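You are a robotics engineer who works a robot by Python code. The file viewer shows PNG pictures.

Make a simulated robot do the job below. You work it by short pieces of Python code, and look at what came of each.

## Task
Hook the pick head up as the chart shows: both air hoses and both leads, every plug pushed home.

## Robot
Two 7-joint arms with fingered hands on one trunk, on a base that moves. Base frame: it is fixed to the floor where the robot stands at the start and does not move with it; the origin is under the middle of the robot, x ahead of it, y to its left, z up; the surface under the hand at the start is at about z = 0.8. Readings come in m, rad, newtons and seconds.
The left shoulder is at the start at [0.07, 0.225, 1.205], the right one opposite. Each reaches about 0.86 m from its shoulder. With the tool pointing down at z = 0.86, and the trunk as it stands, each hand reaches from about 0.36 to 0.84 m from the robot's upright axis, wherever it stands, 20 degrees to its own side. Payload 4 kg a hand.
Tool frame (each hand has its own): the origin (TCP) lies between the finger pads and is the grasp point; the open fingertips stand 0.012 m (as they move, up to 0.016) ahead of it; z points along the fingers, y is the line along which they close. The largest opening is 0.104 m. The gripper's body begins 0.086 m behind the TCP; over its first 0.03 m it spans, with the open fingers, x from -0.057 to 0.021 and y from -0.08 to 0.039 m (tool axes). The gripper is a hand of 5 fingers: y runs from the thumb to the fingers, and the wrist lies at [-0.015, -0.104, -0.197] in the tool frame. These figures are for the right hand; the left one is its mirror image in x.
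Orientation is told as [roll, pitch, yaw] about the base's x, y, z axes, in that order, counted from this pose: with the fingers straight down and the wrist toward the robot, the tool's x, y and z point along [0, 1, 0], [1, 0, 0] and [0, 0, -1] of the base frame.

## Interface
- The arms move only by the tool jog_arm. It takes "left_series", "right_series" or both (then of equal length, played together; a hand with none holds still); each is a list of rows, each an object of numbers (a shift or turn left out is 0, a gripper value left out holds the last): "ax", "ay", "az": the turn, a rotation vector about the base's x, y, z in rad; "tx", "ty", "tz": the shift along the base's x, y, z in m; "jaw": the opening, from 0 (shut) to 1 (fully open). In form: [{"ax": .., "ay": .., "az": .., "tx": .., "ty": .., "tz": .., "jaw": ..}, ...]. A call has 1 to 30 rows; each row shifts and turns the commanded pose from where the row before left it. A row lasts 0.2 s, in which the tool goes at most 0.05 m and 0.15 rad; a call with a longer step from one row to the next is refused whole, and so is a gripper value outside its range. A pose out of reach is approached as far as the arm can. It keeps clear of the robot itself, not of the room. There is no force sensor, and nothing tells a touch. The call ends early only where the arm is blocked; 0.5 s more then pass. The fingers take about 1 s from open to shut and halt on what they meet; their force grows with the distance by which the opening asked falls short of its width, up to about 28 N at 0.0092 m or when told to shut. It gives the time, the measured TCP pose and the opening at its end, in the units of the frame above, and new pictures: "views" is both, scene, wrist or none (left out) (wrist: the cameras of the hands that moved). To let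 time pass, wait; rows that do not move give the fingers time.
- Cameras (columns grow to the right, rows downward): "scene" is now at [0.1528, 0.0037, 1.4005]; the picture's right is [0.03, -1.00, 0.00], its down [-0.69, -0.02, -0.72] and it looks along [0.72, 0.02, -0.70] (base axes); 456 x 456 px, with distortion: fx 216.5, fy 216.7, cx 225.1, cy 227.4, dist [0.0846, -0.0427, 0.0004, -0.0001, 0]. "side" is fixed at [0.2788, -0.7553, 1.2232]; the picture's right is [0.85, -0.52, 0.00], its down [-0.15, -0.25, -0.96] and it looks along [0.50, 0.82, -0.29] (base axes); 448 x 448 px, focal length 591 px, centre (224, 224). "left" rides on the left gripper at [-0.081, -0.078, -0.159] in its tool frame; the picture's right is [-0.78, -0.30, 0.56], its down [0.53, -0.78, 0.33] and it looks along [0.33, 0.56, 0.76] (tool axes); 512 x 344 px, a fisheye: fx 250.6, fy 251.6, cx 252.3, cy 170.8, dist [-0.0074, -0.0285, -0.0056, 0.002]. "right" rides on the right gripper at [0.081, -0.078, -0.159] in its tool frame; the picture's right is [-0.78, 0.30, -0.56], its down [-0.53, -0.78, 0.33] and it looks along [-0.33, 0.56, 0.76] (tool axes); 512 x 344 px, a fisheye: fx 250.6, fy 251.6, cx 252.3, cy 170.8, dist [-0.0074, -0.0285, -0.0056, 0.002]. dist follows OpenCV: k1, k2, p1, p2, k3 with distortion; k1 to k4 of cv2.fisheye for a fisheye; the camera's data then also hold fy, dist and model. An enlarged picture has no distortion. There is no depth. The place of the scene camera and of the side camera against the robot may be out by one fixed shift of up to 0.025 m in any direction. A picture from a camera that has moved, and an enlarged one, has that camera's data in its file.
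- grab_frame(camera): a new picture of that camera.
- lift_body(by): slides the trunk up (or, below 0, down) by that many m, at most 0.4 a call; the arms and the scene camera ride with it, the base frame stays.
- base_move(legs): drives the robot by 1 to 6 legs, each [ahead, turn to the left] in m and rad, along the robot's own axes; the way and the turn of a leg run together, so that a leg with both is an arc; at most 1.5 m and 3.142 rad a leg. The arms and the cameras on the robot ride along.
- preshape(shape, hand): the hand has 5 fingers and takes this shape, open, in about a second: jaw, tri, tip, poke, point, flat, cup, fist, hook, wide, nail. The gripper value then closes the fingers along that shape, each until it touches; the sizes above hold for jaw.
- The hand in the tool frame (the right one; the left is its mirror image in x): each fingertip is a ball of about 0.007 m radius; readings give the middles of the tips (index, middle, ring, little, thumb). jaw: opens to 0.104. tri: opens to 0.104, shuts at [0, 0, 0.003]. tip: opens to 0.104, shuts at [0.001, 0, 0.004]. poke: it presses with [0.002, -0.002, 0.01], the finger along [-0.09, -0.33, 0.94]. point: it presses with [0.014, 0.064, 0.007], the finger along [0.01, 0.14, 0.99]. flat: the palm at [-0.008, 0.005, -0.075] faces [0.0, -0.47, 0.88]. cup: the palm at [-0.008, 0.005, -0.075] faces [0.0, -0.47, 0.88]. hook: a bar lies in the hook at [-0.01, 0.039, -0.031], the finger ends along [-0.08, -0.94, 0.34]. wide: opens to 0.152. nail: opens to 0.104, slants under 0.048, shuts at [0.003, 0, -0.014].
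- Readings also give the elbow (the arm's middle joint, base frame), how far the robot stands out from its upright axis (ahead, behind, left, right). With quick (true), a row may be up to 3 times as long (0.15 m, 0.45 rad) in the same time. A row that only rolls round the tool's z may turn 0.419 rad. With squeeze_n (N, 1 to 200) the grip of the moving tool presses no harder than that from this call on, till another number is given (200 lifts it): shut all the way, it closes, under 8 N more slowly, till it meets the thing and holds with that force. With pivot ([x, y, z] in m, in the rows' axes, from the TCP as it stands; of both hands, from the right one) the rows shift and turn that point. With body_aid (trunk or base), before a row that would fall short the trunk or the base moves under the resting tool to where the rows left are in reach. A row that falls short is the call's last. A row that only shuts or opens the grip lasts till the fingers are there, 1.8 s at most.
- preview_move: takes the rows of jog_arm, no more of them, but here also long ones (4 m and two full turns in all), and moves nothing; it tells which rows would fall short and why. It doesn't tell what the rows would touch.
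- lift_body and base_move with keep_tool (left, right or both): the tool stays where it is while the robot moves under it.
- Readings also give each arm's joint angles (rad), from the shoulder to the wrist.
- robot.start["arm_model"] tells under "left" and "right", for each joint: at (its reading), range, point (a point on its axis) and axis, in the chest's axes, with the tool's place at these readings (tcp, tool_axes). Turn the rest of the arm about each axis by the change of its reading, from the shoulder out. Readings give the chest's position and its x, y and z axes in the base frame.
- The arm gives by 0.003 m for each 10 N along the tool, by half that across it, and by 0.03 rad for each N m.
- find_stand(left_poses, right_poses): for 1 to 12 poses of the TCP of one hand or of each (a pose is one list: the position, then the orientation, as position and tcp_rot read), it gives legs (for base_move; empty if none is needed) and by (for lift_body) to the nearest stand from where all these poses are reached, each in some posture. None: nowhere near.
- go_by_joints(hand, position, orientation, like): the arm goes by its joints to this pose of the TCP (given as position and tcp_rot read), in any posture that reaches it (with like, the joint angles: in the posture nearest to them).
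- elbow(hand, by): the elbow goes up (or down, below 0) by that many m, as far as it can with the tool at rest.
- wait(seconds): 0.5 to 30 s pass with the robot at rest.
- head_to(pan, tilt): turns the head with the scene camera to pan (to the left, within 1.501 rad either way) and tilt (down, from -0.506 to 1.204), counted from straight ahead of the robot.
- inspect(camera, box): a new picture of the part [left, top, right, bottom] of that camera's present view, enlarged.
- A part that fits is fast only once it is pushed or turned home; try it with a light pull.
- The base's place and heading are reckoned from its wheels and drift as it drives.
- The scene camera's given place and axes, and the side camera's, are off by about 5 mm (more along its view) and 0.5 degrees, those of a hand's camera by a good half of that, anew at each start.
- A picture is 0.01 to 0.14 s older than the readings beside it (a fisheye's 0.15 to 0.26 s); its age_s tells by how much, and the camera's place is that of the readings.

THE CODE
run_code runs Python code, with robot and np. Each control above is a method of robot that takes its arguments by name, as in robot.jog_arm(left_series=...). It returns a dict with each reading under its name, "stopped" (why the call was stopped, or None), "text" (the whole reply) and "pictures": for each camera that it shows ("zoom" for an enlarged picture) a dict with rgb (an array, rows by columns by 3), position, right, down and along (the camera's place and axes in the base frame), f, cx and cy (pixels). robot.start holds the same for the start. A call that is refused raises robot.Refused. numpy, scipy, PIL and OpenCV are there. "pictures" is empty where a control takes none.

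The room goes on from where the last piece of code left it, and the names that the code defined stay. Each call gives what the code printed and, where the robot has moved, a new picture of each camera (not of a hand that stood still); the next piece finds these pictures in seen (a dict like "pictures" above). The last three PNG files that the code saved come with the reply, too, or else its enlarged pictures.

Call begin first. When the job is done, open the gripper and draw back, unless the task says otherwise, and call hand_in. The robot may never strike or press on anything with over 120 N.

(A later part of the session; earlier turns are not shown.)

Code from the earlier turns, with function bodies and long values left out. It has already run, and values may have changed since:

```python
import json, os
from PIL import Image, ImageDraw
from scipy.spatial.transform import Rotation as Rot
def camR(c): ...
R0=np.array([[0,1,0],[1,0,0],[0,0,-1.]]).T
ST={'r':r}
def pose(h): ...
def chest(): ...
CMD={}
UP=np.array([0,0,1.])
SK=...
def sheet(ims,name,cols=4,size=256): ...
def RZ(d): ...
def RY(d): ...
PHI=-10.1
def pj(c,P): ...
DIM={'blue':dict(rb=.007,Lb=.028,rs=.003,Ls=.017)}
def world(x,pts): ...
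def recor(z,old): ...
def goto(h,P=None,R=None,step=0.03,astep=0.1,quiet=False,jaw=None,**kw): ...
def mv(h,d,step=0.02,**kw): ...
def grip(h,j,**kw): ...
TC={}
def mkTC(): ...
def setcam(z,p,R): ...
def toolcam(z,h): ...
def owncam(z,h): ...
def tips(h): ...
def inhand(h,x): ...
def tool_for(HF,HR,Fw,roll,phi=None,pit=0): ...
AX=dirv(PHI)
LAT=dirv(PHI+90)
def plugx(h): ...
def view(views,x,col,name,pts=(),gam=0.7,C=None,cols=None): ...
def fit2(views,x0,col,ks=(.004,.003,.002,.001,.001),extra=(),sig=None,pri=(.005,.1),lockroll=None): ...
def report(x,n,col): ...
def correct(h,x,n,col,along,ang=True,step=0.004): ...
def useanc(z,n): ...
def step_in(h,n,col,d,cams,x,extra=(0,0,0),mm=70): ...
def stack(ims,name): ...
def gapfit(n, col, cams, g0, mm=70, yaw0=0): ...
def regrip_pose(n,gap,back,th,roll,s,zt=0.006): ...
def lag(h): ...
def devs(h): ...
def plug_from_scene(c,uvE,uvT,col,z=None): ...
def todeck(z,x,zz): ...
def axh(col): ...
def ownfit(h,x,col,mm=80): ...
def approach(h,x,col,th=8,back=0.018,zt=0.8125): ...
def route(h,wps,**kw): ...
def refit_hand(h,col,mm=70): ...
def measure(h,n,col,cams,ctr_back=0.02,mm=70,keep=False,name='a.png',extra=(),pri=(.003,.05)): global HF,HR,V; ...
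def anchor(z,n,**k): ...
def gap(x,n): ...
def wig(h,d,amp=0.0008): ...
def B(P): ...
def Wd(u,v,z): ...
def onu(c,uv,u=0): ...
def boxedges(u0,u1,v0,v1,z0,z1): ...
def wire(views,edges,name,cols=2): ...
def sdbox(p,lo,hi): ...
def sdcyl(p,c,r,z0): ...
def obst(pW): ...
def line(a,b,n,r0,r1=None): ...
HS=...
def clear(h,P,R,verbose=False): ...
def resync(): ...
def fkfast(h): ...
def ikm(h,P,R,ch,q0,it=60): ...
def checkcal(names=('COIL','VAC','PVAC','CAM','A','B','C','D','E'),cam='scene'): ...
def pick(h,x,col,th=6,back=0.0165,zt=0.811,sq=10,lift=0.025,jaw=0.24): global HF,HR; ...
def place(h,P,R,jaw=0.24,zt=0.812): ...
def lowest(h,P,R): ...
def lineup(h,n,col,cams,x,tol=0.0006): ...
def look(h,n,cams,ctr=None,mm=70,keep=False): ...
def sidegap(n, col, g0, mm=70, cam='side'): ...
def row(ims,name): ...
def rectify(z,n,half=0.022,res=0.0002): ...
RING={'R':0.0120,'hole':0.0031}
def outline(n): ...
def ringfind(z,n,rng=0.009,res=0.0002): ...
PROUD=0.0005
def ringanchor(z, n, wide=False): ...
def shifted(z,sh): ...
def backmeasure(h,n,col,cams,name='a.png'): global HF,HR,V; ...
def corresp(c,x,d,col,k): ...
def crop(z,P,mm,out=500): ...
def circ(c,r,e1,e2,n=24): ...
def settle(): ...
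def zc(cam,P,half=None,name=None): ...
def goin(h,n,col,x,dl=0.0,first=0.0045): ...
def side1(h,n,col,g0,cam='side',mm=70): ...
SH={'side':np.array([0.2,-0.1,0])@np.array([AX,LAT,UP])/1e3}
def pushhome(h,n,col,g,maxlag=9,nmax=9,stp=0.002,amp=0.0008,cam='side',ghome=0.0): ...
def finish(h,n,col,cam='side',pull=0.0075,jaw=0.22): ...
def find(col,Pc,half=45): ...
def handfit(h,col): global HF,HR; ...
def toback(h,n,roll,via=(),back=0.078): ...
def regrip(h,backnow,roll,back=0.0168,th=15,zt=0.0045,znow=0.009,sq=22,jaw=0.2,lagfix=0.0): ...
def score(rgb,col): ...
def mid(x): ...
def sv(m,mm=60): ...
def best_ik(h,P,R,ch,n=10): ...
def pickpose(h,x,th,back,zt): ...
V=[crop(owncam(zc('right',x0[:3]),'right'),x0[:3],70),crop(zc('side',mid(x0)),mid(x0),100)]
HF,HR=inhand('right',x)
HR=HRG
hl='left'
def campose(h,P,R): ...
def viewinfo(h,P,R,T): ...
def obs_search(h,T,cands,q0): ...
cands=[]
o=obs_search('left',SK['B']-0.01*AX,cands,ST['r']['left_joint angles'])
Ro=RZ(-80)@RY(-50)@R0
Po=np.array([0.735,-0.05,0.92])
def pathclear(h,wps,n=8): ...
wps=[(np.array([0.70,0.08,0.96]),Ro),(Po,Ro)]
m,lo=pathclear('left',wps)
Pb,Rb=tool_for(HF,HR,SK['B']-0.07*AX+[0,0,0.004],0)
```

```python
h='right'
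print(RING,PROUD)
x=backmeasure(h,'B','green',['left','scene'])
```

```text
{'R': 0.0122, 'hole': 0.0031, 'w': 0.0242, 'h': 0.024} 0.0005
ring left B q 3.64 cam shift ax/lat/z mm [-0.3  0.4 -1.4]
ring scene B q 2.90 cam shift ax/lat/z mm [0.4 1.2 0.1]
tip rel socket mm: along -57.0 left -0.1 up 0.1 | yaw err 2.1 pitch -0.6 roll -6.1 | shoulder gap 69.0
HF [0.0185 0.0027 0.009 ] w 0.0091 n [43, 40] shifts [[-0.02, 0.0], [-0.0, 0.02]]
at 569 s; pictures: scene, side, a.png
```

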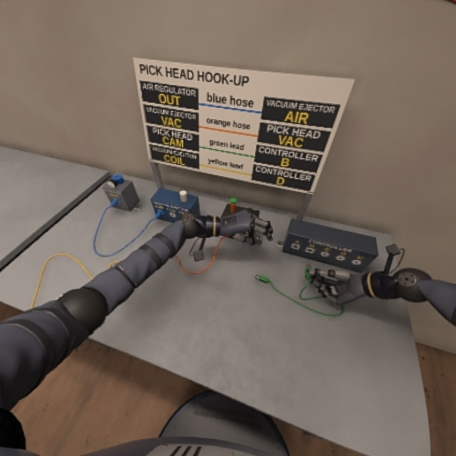

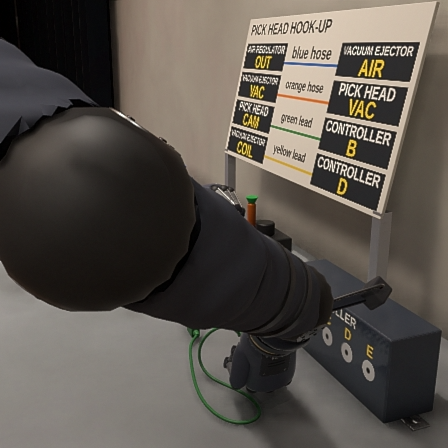

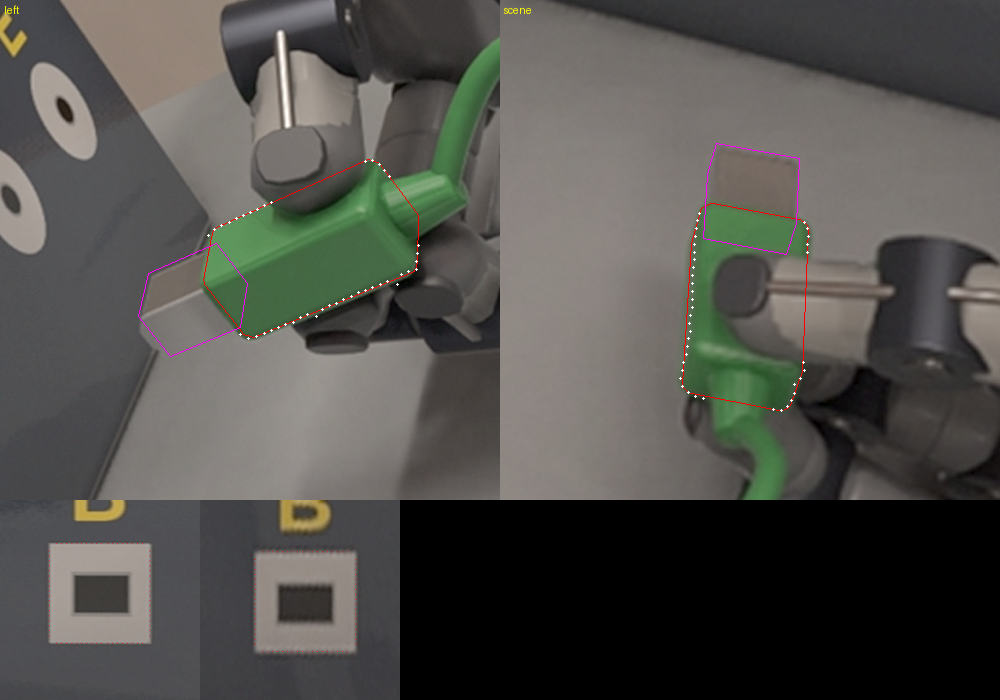

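```python
def meas3(h,n,col,cams,own=True,x0=None,name='a.png',mm=75,reanchor=True,setH=True):
    global HF,HR,V
    x0=plugx(h) if x0 is None else x0;V=[]
    for cam in cams:
        if reanchor:
            zs_=zc(cam,SK[n]);sh,q,vis=ringanchor(zs_,n);SH[cam]=sh;CP[cam]=(zs_['position'].copy(),camR(zs_).copy())
        zp=zc(cam,x0[:3]-0.005*AX)
        if reanchor: zp=setcam(zp,*CP[cam])
        V.append(crop(shifted(zp,SH[cam]),x0[:3]-0.005*AX,mm))
    if own:
        z=crop(owncam(zc(h,x0[:3]),h),x0[:3]-0.005*AX,mm);z['anch']=False;V.append(z)
    x,VV,C,sh=fit2(V,x0,col,ks=(.004,.003,.002,.0015,.001),pri=(.004,.1))
    report(x,n,col);print('w',ST['r'][h+'_grip_width'],'n',[len(c) for c in C],'shifts',(sh*1000).round(2).tolist())
    if setH: HF,HR=inhand(h,x)
    view(VV,x,col,name,C=C,cols=len(VV));return x
CP={}
x=meas3(h,'B','green',['left','scene'])
```

```text
ring left B q 3.70 cam shift ax/lat/z mm [-0.3  0.4 -1.4]
ring scene B q 2.90 cam shift ax/lat/z mm [0.4 1.2 0.1]
tip rel socket mm: along -57.1 left 0.1 up 0.1 | yaw err 2.2 pitch -0.7 roll -5.1 | shoulder gap 69.1
w 0.0091 n [43, 40, 43] shifts [[-0.02, 0.01], [0.01, 0.02], [-1.14, 3.7]]
at 569 s; pictures: a.png
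```

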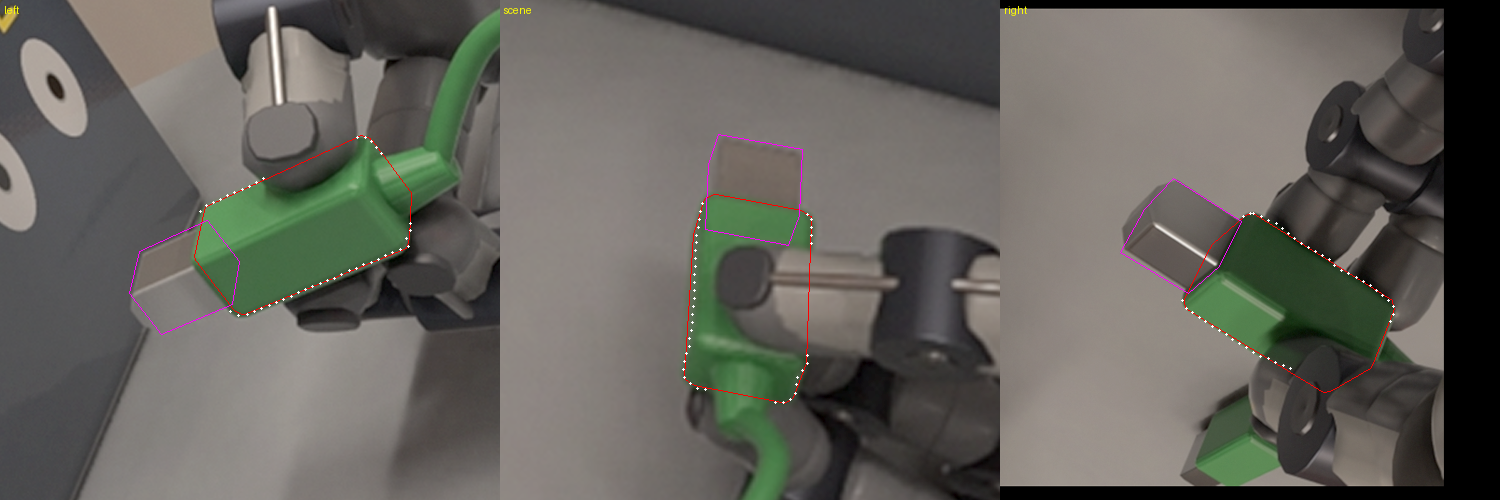

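```python
P,R=tool_for(HF,HR,SK['B']-0.024*AX,0);print(lowest(h,P,R));clear(h,P,R,True)
correct(h,x,'B','green',-0.012,step=0.008);print(devs(h))
x=meas3(h,'B','green',['left','scene'],reanchor=False)
```

```text
0.00245548325885403
{'ct': (0.021, 30)}
('lag ax 1.1 lat 0.3 z 1.5 rot', array([ 4., -2.,  5.]), 'chest', [0.1724, -0.002, 1.2614])
tip rel socket mm: along -13.0 left 1.3 up -0.8 | yaw err 3.0 pitch -1.1 roll 0.0 | shoulder gap 25.0
w 0.0089 n [40, 34, 44] shifts [[-0.01, 0.01], [0.0, 0.01], [-2.09, 3.36]]
at 571 s; pictures: scene, right, side, a.png
```

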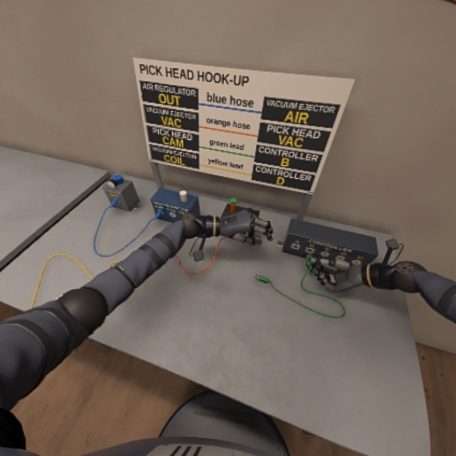

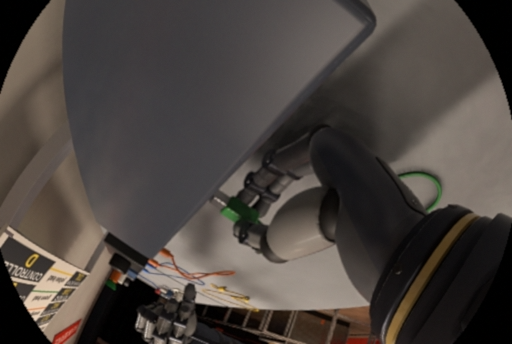

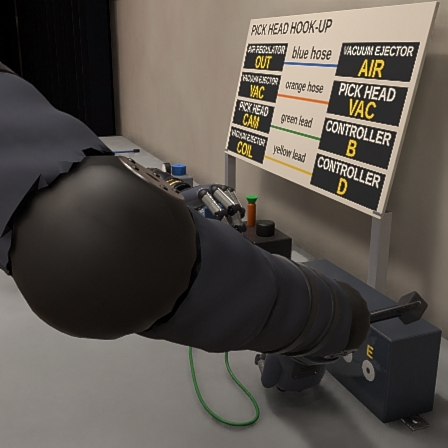

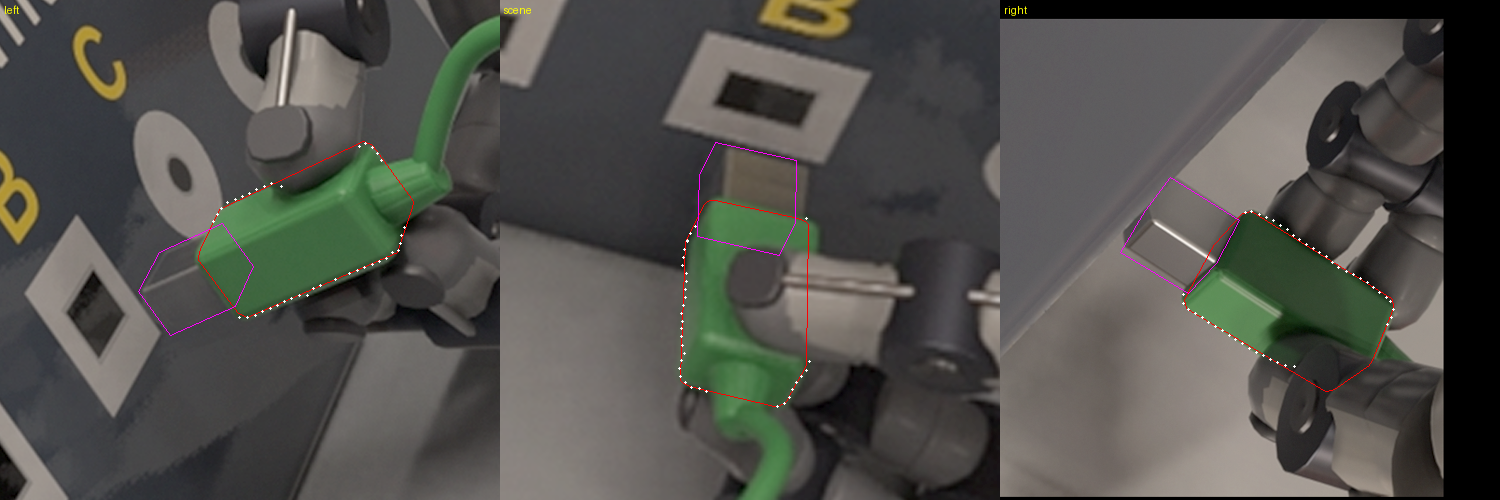

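```python
def wirebox(D,c,x,d,colb=(255,0,0),cols_=(255,0,255),stem=True):
    def box(x0,x1,w,hh,cl):
        V_=np.array([[a,sy*w/2,sz*hh/2] for a in(x0,x1) for sy in(-1,1) for sz in(-1,1)]);uv=pj(c,world(x,V_))
        for i in range(8):
            for b in(1,2,4):
                if not i&b: D.line([tuple(uv[i]),tuple(uv[i|b])],fill=cl,width=1)
    box(-d['Lb'],0,d['w'],d['h'],colb)
    if stem: box(0,d['Ls'],d['ws'],d['hs'],cols_)
def ideal(n,g,dl=0,dz=0,yaw=0,pit=0,roll=0): return np.r_[SK[n]-g*AX+dl*LAT+dz*UP,np.radians([PHI+yaw,pit,roll])]
def shots(n,cams,g=0.012,mm=60,out=640,re=False):
    Z=[]
    for cam in cams:
        ctr=SK[n]-(g+0.004)*AX
        if re:
            zs_=zc(cam,SK[n]);SH[cam]=ringanchor(zs_,n)[0]
        Z.append(crop(shifted(zc(cam,ctr),SH[cam]),ctr,mm,out))
    return Z
def drawshots(Z,n,x,name='a.png',gam=0.6,plain=True):
    top=[];bot=[]
    for c in Z:
        im=Image.fromarray(c['rgb']).point(lambda v:255*(v/255)**gam);top.append(im.copy());D=ImageDraw.Draw(im)
        wirebox(D,c,x,DIM['green'])
        for w_,h_ in((0.0121,0.012),(0.0065,0.0045)):
            uv=pj(c,np.array([SK[n]+a*w_*LAT+b*h_*UP for a,b in((1,1),(1,-1),(-1,-1),(-1,1),(1,1))]));D.line([tuple(p) for p in uv],fill=(0,255,255))
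        bot.append(im)
    sheet((top if plain else [])+bot,name,len(Z),Z[0]['rgb'].shape[0])
Z=shots('B',['left','scene'],0.025,70,600)
drawshots(Z,'B',ideal('B',0.025))
```

```text
at 571 s; pictures: a.png
```

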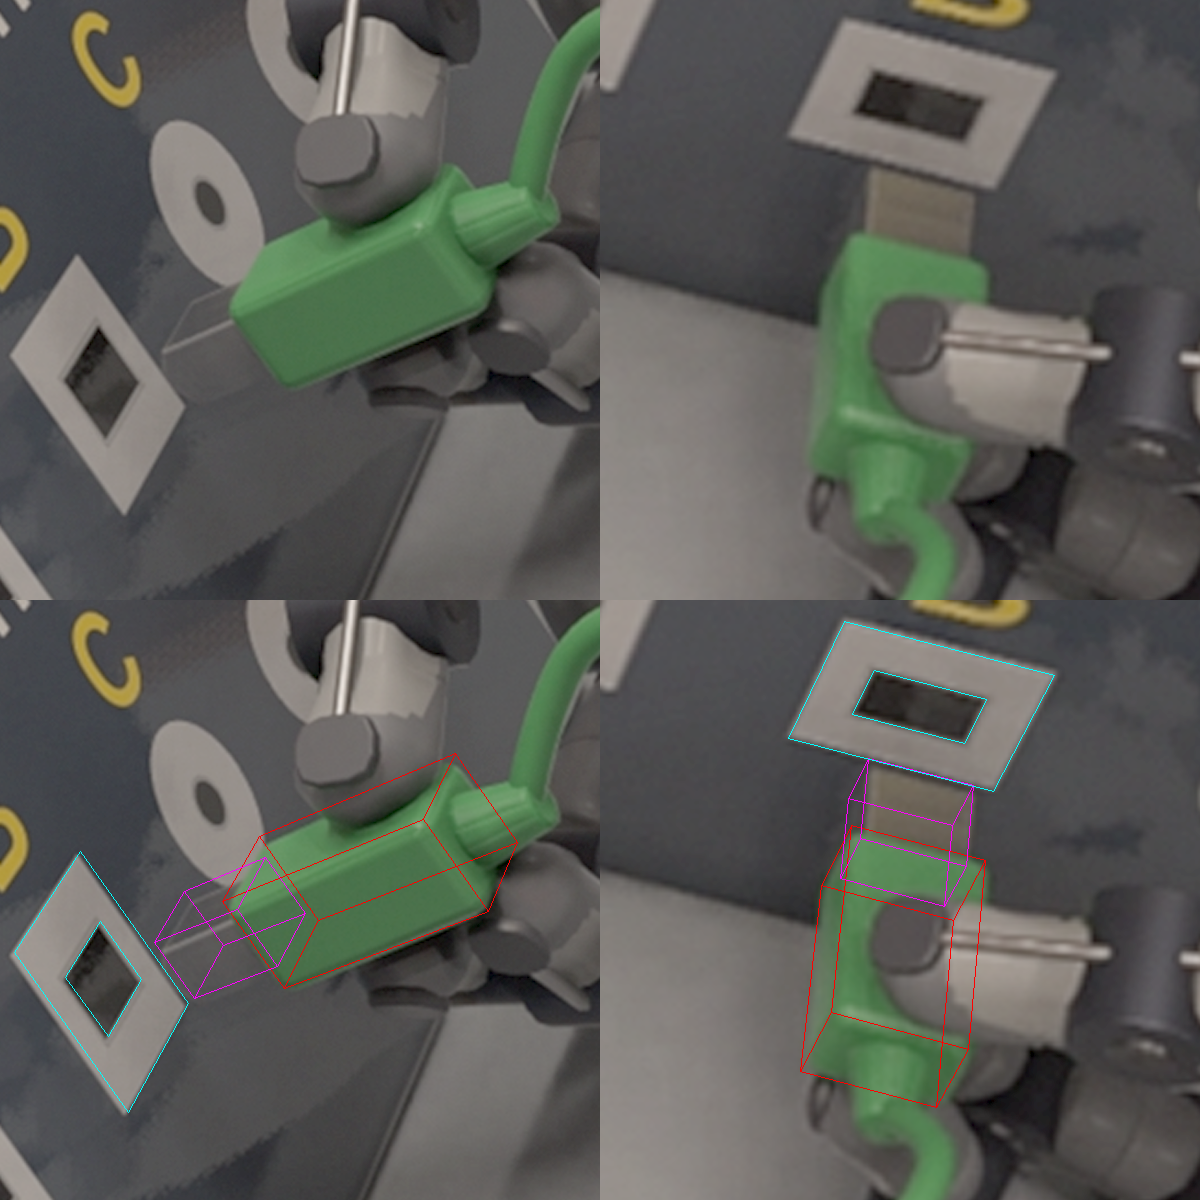

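```python
def nudge(h,n,g,d_ax=0,dl=0,dz=0,yaw=0,pit=0,roll=0,Ls=0.012,step=0.004):
    # turn about the plug's tip (at shoulder gap g) and shift
    P,R=CMD[h];T=SK[n]-(g-Ls)*AX
    Q=Rot.from_rotvec(np.radians(yaw)*UP-np.radians(pit)*LAT+np.radians(roll)*AX).as_matrix()
    goto(h,T+Q@(P-T)+d_ax*AX+dl*LAT+dz*UP,Q@R,step=step,astep=0.03,gain=0,quiet=True);print(*devs(h)[:2])
nudge(h,'B',0.0255,d_ax=0.0105,dz=0.0008,yaw=-2.3,pit=0.3)
Z=shots('B',['left','scene'],0.015,60,600)
drawshots(Z,'B',ideal('B',0.015))
```

```text
lag ax 1.4 lat 0.8 z 0.5 rot [ 6. -5.  1.]
at 572 s; pictures: scene, right, side, a.png
```

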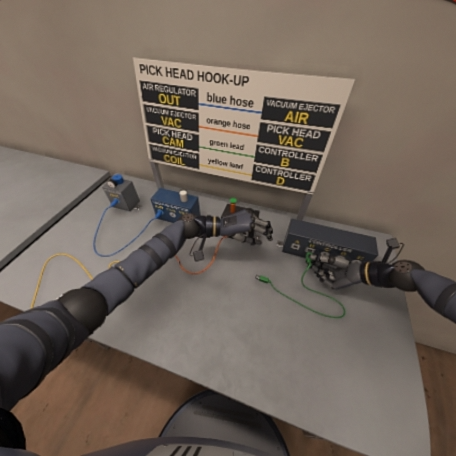

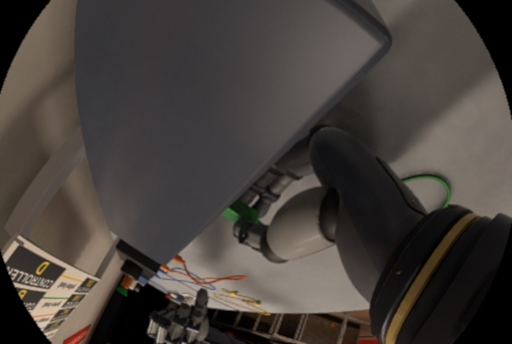

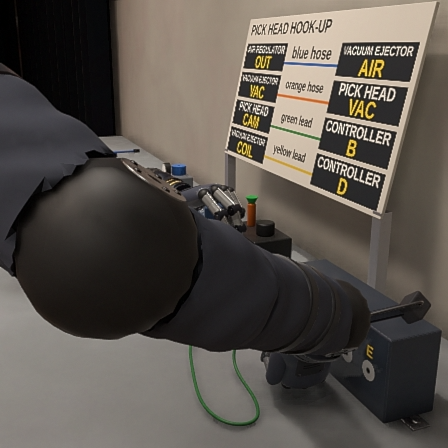

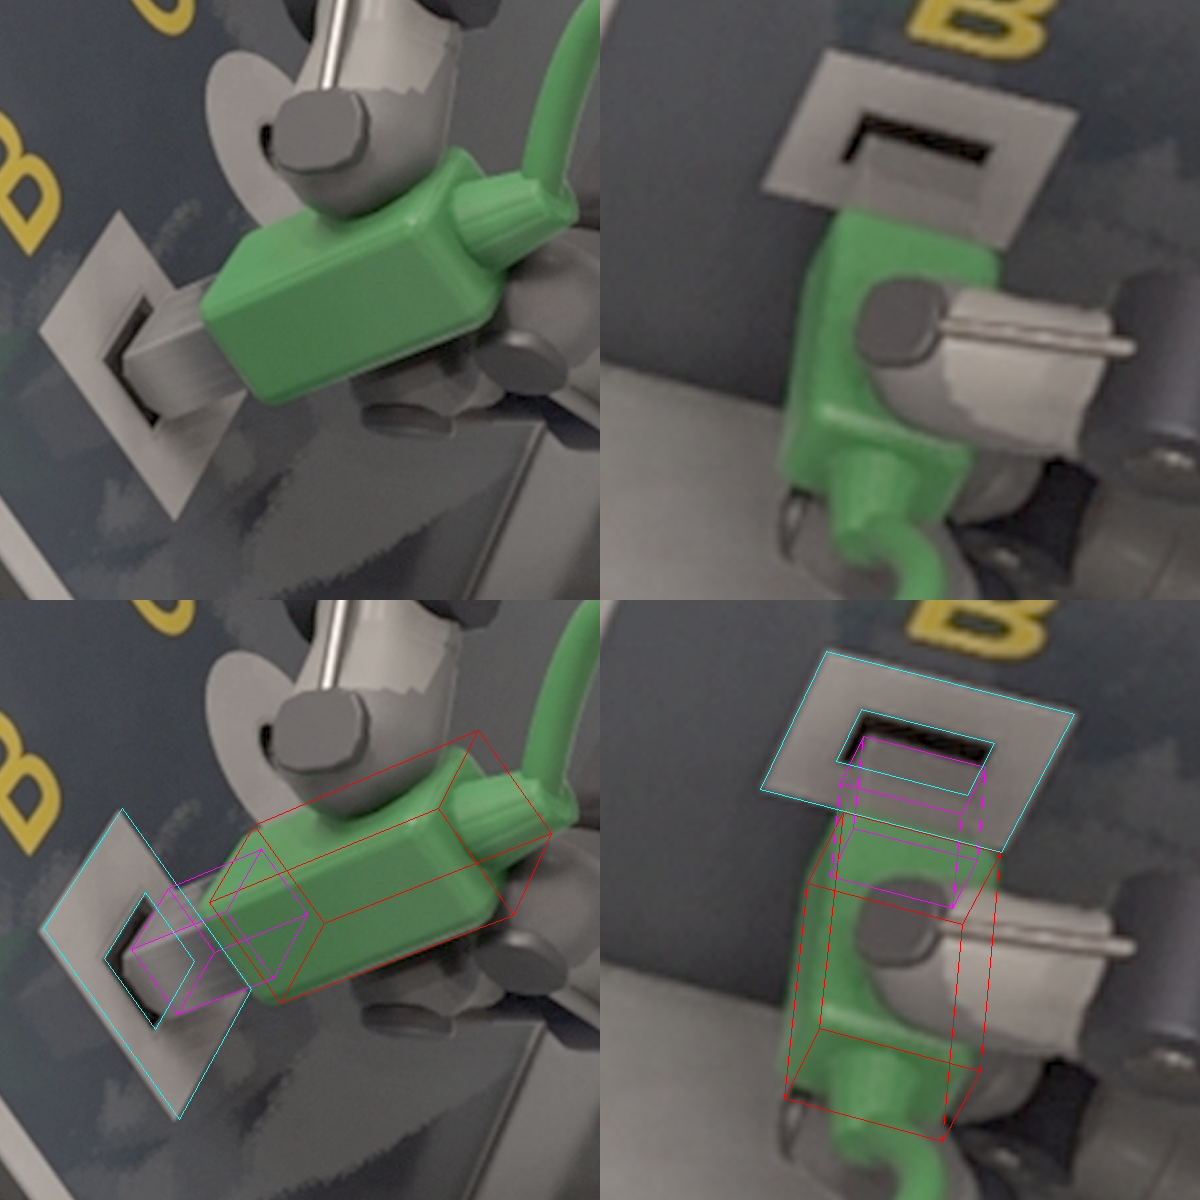

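```python
def gapG(n,g0,cams=('left','scene'),name='a.png',draw=True):
    Z=shots(n,cams,float(np.mean(g0)),60,500);best=None
    for g in np.atleast_1d(g0):
        o=fit2(Z,ideal(n,g),'green',ks=(.003,.002,.0015,.001),pri=(.002,.03));nn=sum(len(c) for c in o[2])
        if best is None or nn>best[0]: best=(nn,o)
    x=best[1][0];e=x[:3]-SK[n]
    print('  gap %.1f left %.1f up %.1f yaw %.1f pitch %.1f roll %.1f (n=%d)'%(-e@AX*1e3,e@LAT*1e3,e[2]*1e3,np.degrees(x[3])-PHI,np.degrees(x[4]),np.degrees(x[5]),best[0]))
    if draw: drawshots(Z,n,x,name)
    return x
mv(h,0.003*AX-0.0002*LAT+0.0002*UP,step=0.0015,gain=0,quiet=True)
wig(h,0.003,0.0005);print(*devs(h)[:2])
x=gapG('B',[0.008,0.012])
```

```text
lag ax -0.2 lat 1.0 z 1.1 rot [ 6. -5.  1.]
  gap 9.5 left 2.4 up 0.9 yaw 2.3 pitch 1.4 roll -1.0 (n=75)
at 575 s; pictures: scene, right, side, a.png
```

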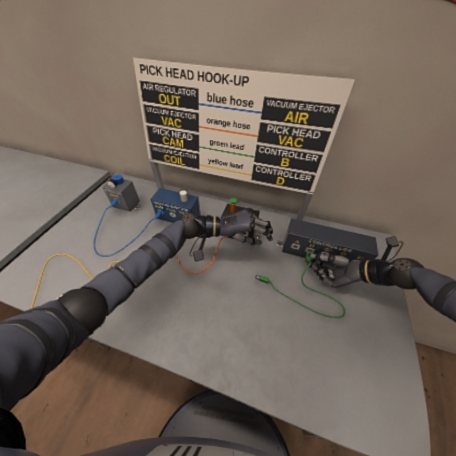

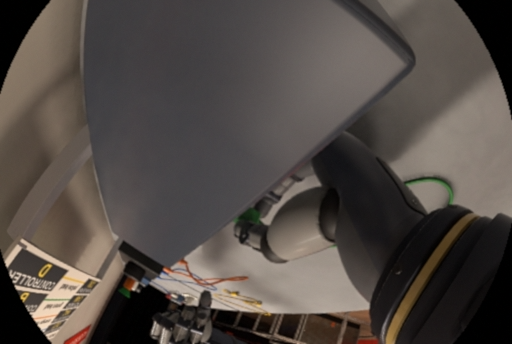

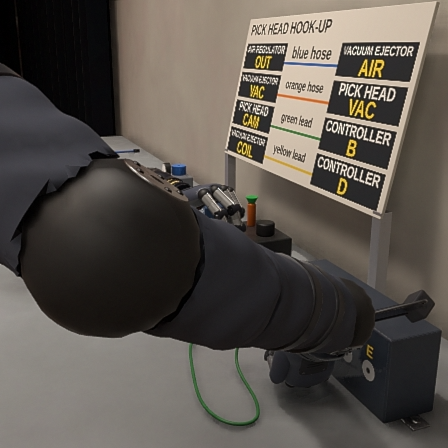

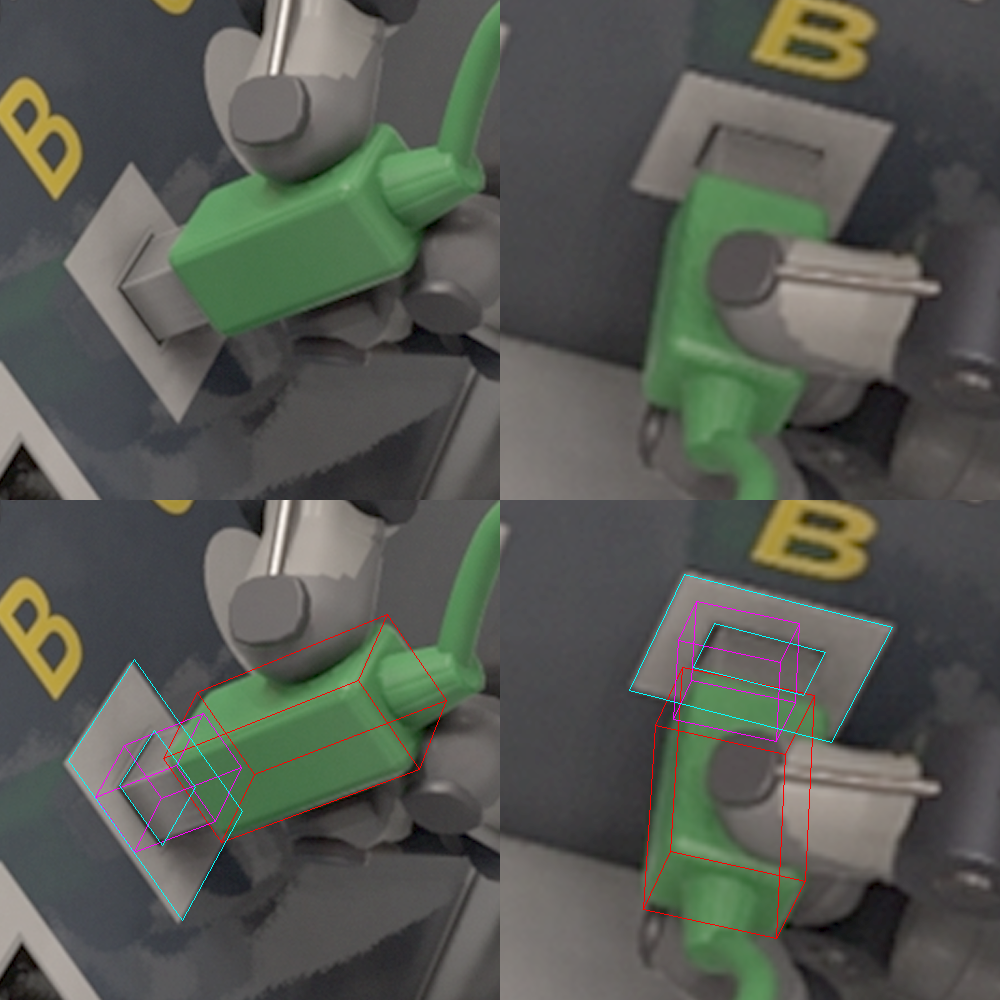

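```python
x,im=side1(h,'B','green',[0.008,0.009],'left')
g=gap(x,'B')
for i in range(3):
    wig(h,0.002,0.0005);print(*devs(h)[:2],ST['r']['right_grip_width'],end=' ')
    x,im=side1(h,'B','green',[g,max(0,g-0.002)],'left');g=gap(x,'B')
    if lag(h)>3.5: break
Z=shots('B',['left','scene'],g,60,500);drawshots(Z,'B',ideal('B',g))
```

```text
gap 8.3 shoulder up 0.1 pitch 1.3 (n=39)
lag ax 1.6 lat -0.7 z 1.1 rot [ 5. -6.  1.] 0.0091   gap 6.4 shoulder up 0.2 pitch 0.3 (n=39)
lag ax 2.8 lat -0.5 z 1.6 rot [ 5. -6.  1.] 0.0091   gap 5.3 shoulder up -0.3 pitch 1.5 (n=38)
lag ax 5.0 lat -0.2 z 0.8 rot [ 6. -5.  2.] 0.0095   gap 6.5 shoulder up -0.5 pitch 1.1 (n=41)
at 581 s; pictures: scene, right, side, a.png
```

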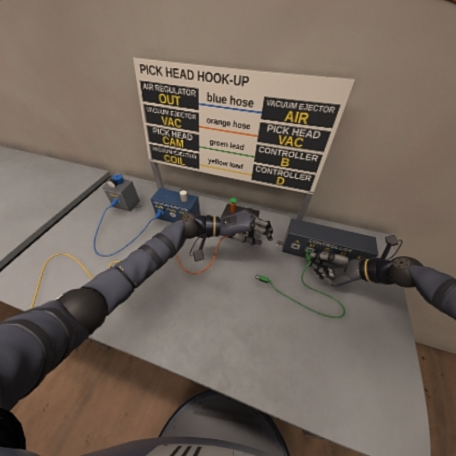

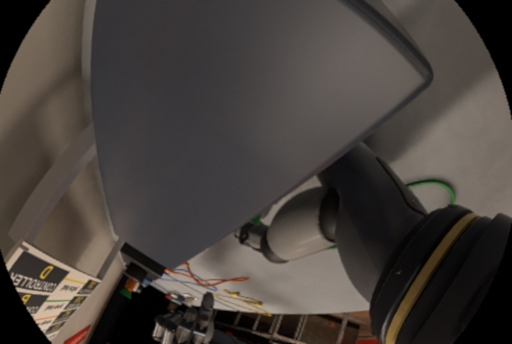

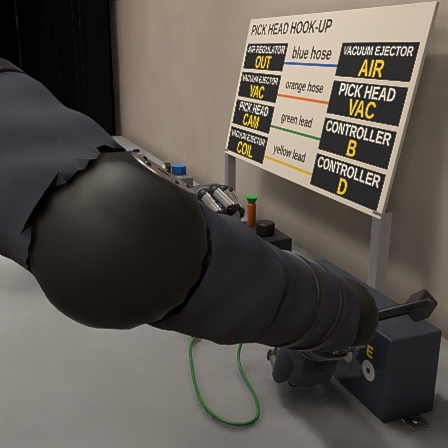

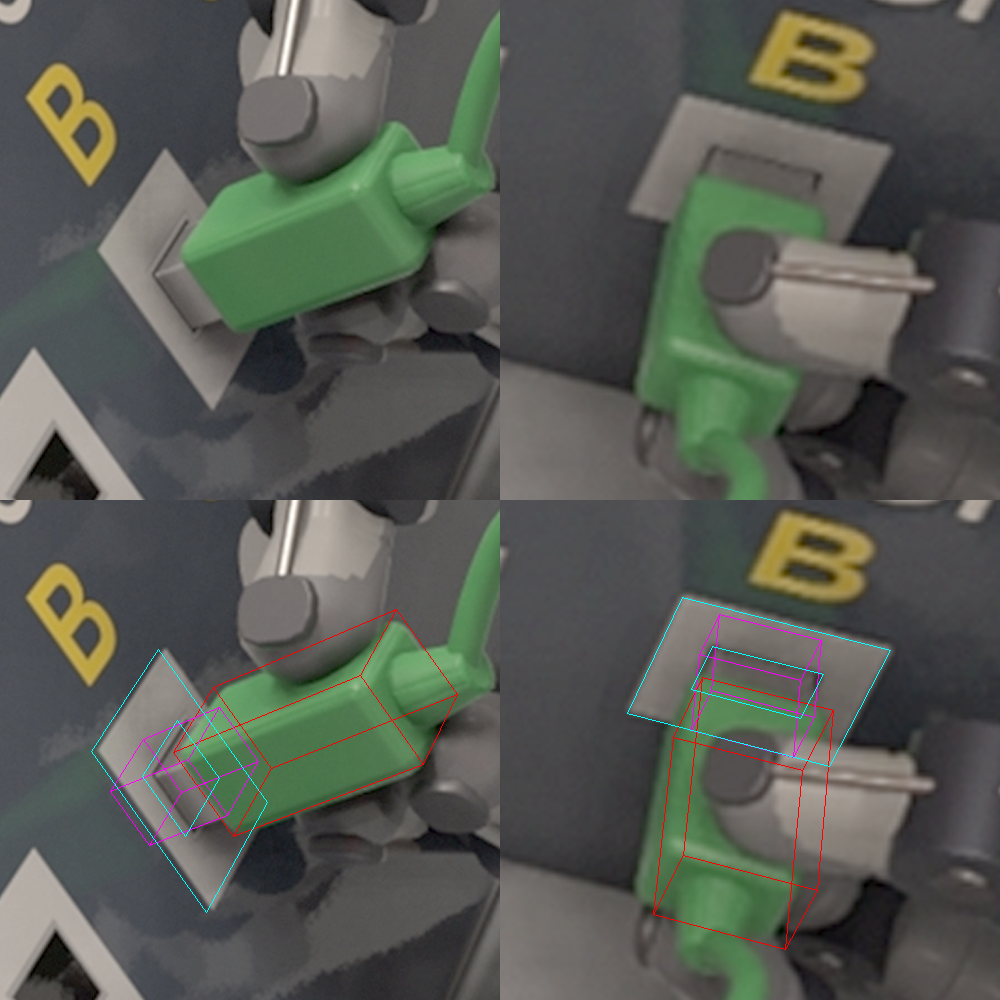

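```python
mv(h,-0.003*AX,gain=0,quiet=True)
nudge(h,'B',0.006,yaw=2.5,dl=-0.0003)
grip(h,0.0,squeeze_n=22)
Z=shots('B',['left','scene'],0.006,60,500,re=False);drawshots(Z,'B',ideal('B',0.006))
print(*devs(h))
```

```text
lag ax 1.8 lat 0.5 z 0.9 rot [ 5. -7. -1.]
width 0.0076 [[0.0094, 0.0099, 0.0038], [-0.0103, 0.0069, 0.0034]] [0.0004, -0.0127, 0.0032]
lag ax 1.6 lat 0.6 z 0.8 rot [ 5. -6. -2.] chest [0.1731, -0.003, 1.2612]
at 583 s; pictures: scene, side, a.png
```

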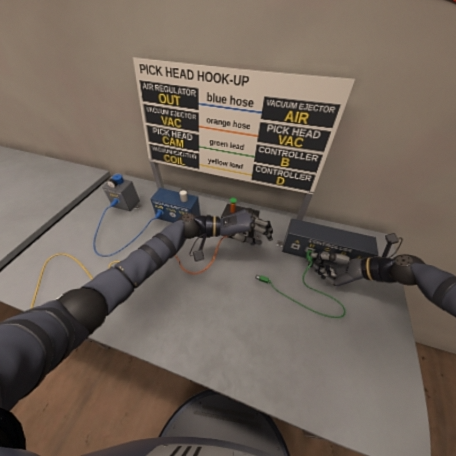

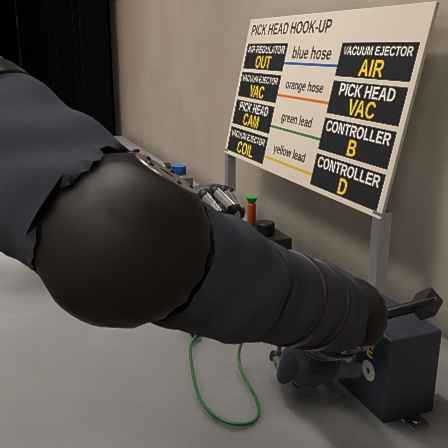

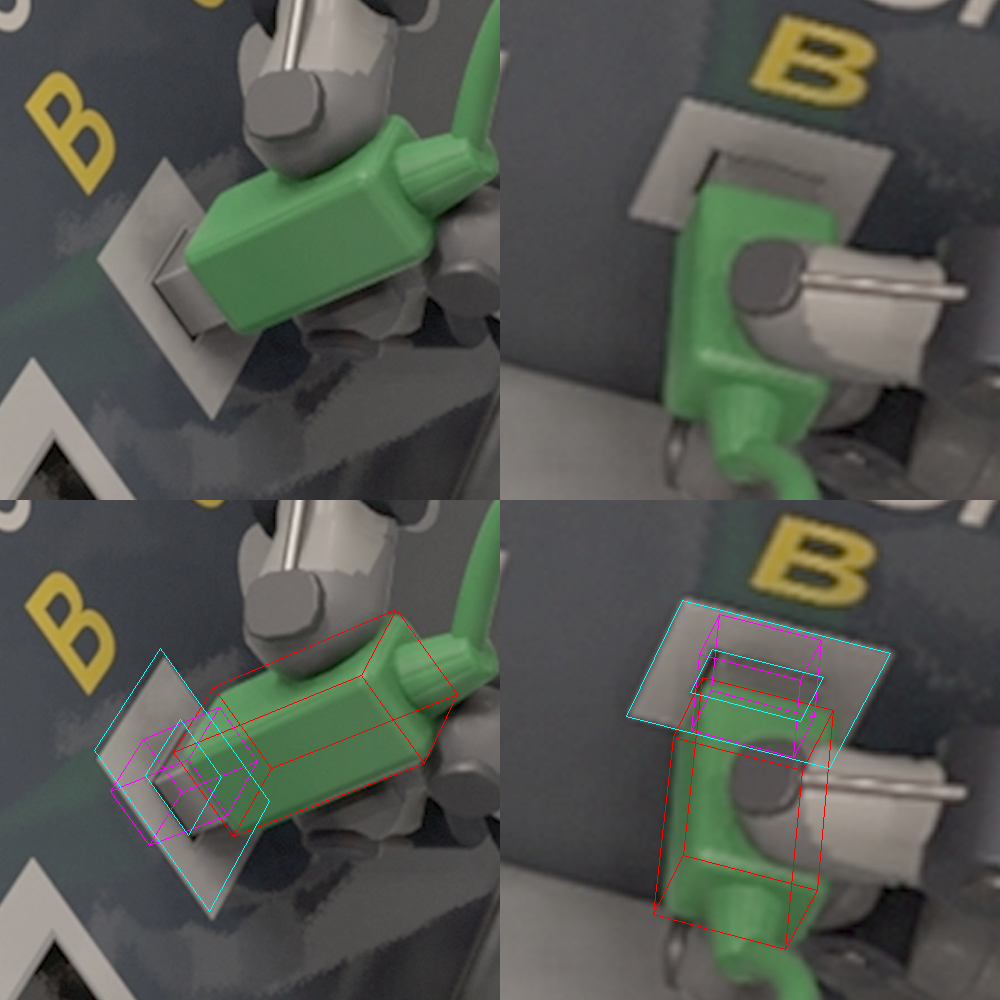

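```python
import io,contextlib
def quiet(f,*a,**k):
    with contextlib.redirect_stdout(io.StringIO()): return f(*a,**k)
def gapA(n,col,g0,cam,mm=70):
    ctr=SK[n]-0.012*AX;z=zc(cam,ctr);sh,q,vis=quiet(ringanchor,z,n);SH[cam]=sh
    z=crop(shifted(z,sh),ctr,mm);best=None
    for g in np.atleast_1d(g0):
        o=fit2([z],np.r_[SK[n]-g*AX,np.radians(PHI),0,0],col,ks=(.003,.002,.0015,.001),pri=(.002,.04));nn=len(o[2][0])
        if best is None or nn>best[0]: best=(nn,o)
    x,VV,C,_=best[1];view(VV,x,col,'t.png',pts=[SK[n]],C=C);im=Image.open('t.png').copy();os.remove('t.png')
    o=z['position'];d=x[:3]-o;x=x.copy();x[:3]=o+d*((SK[n]-o)@LAT)/(d@LAT);x[3]=np.radians(PHI)
    print('  gap %.1f shoulder up %.1f pitch %.1f (n=%d, q %.1f, sh %s)'%(gap(x,n)*1e3,(x[2]-SK[n][2])*1e3,np.degrees(x[4]),best[0],q,(sh*1000).round(1)));return gap(x,n),im
mv(h,0.0007*LAT-0.0007*UP,gain=0,quiet=True)
g=0.006
for i in range(4):
    wig(h,0.002,0.0006);print(*devs(h)[:2],ST['r']['right_grip_width'],end=' ')
    g,im=gapA('B','green',[g,max(0,g-0.002),max(0,g-0.005)],'left')
    if lag(h)>6.5 or g<0.0003: break
Z=shots('B',['left','scene'],g,60,500);drawshots(Z,'B',ideal('B',g))
```

```text
lag ax 1.3 lat 1.0 z 0.7 rot [ 6. -5. -1.] 0.007   gap 5.7 shoulder up -0.4 pitch 0.0 (n=39, q 2.4, sh [-0.   0.1 -0.3])
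lag ax 4.7 lat 0.3 z 2.6 rot [ 4. -5. -2.] 0.0077   gap 5.4 shoulder up -0.8 pitch 1.5 (n=40, q 2.5, sh [ 0.8  0.8 -1.4])
lag ax 5.0 lat 0.5 z 1.7 rot [ 6. -1.  0.] 0.0079   gap 4.9 shoulder up -0.6 pitch 0.9 (n=39, q 2.5, sh [ 0.9  0.9 -1.3])
lag ax 5.3 lat -0.8 z 2.3 rot [ 5. -1.  4.] 0.0079   gap 4.4 shoulder up -0.5 pitch 2.9 (n=41, q 2.4, sh [ 0.8  0.8 -1.3])
at 592 s; pictures: scene, right, side, a.png
```

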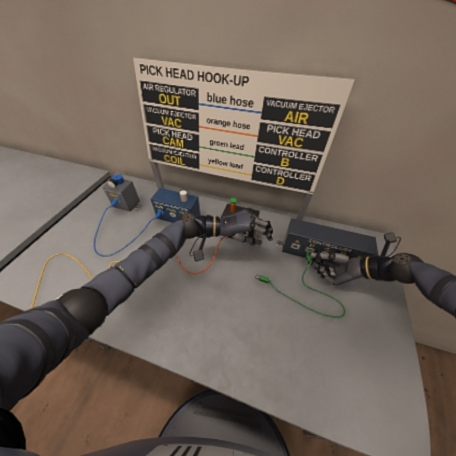

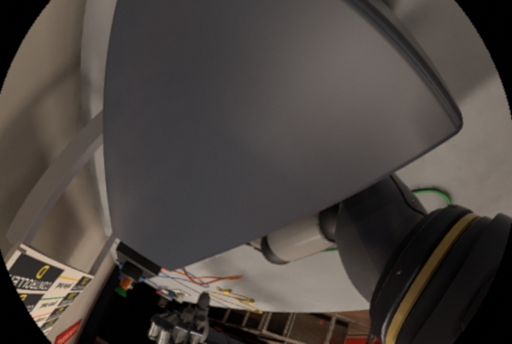

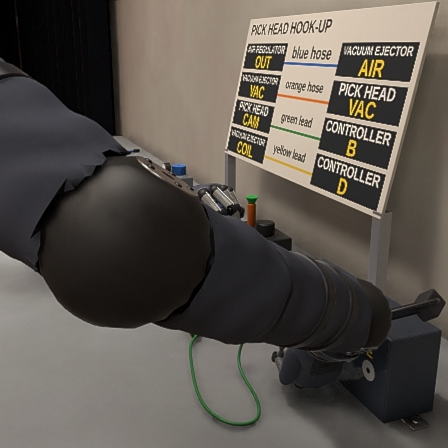

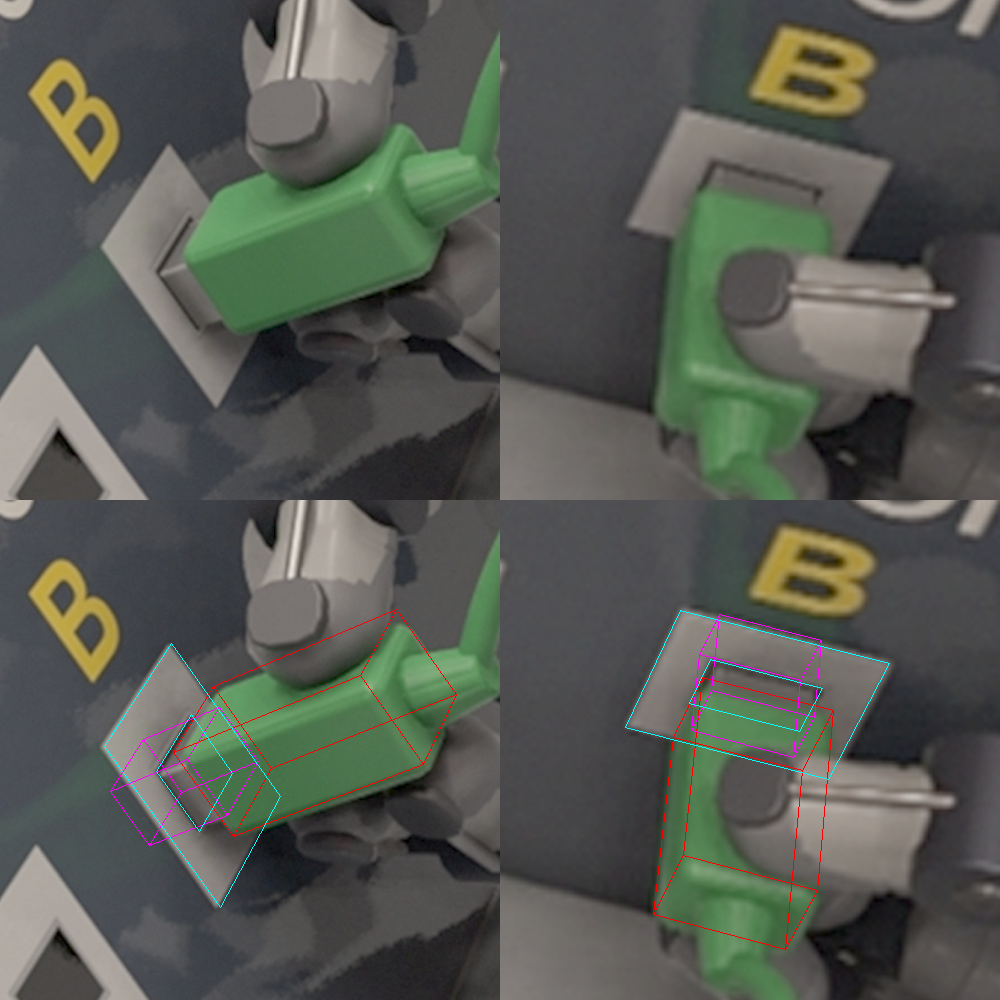

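```python
grip(h,0.0,squeeze_n=28)
ims=[]
for i in range(2):
    wig(h,0.0015,0.0008);print(*devs(h)[:2],ST['r']['right_grip_width'],end=' ')
    g,im=gapA('B','green',[g,max(0,g-0.002),max(0,g-0.005)],'left')
    if lag(h)>8 or g<0.0003: break
Z=shots('B',['left','scene'],g,70,500);drawshots(Z,'B',ideal('B',g))
print(ST['r']['right_fingertips'])
```

```text
width 0.0073 [[0.0047, 0.0096, 0.0034], [-0.0075, 0.0079, 0.0028]] [-0.0014, -0.0134, 0.0018]
lag ax 5.9 lat 0.7 z 1.5 rot [ 5. -4.  5.] 0.0071   gap 3.6 shoulder up -0.2 pitch 1.8 (n=39, q 2.5, sh [ 0.8  0.8 -1.3])
lag ax 7.5 lat 0.3 z 1.7 rot [ 5. -3.  4.] 0.0065   gap 2.0 shoulder up -0.0 pitch 1.1 (n=41, q 2.4, sh [ 0.8  0.8 -1.3])
[[0.0077, 0.009, 0.0029], [-0.0094, 0.0084, 0.0031], [-0.0249, -0.0039, -0.066], [-0.0367, -0.0057, -0.0707], [-0.0006, -0.013, 0.0019]]
at 597 s; pictures: scene, right, side, a.png
```

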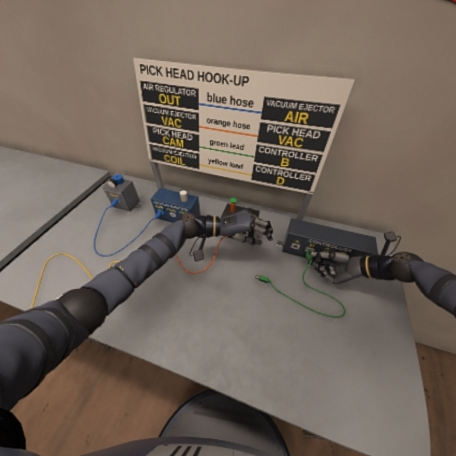

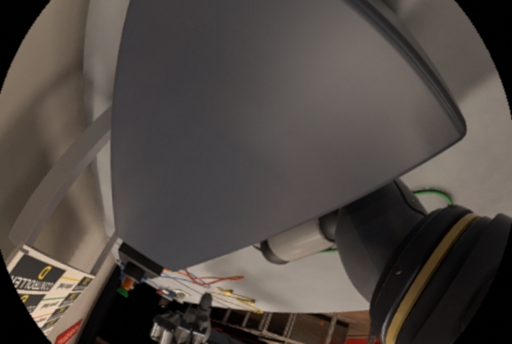

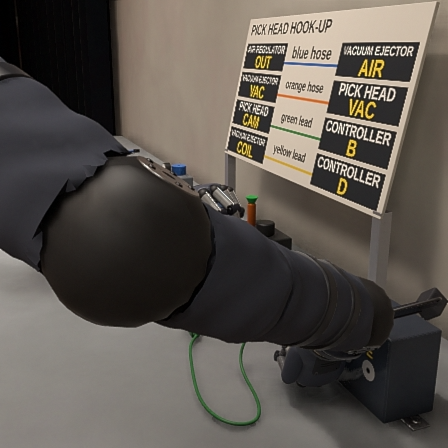

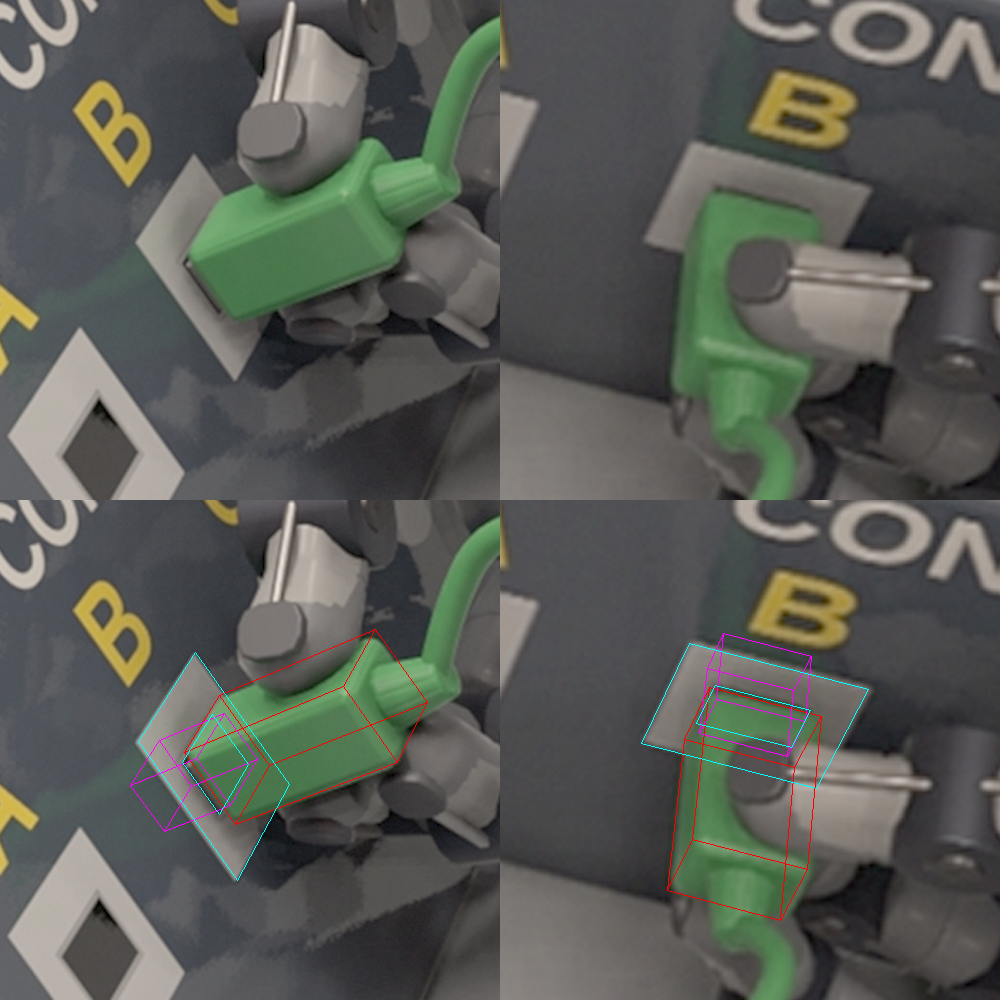

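```python
for i in range(2):
    wig(h,0.0012,0.0008);print(*devs(h)[:2],ST['r']['right_grip_width'],end=' ')
    g,im=gapA('B','green',[g,max(0,g-0.002)],'left')
    if lag(h)>9 or g<-0.0003: break
Z=shots('B',['left','scene'],g,70,500);drawshots(Z,'B',ideal('B',g))
print(ST['r']['right_fingertips'])
P,R=pose(h);print('index ahead of face (mm):',((P+R@np.array(ST['r']['right_fingertips'][0])-SK['B'])@AX)*1e3)
```

```text
lag ax 6.9 lat 1.8 z 1.2 rot [ 3. -5.  3.] 0.0063   gap 1.1 shoulder up -0.1 pitch 0.9 (n=41, q 2.4, sh [ 0.8  0.8 -1.2])
lag ax 7.0 lat 0.1 z 0.8 rot [ 3. -5.  6.] 0.0063   gap 0.7 shoulder up 0.1 pitch 1.5 (n=40, q 2.2, sh [-0.5  0.4 -1.7])
[[0.0077, 0.009, 0.0029], [-0.0094, 0.0084, 0.0031], [-0.0249, -0.0039, -0.066], [-0.0367, -0.0057, -0.0707], [-0.0006, -0.013, 0.0019]]
index ahead of face (mm): -8.965042024304163
at 601 s; pictures: scene, side, a.png
```

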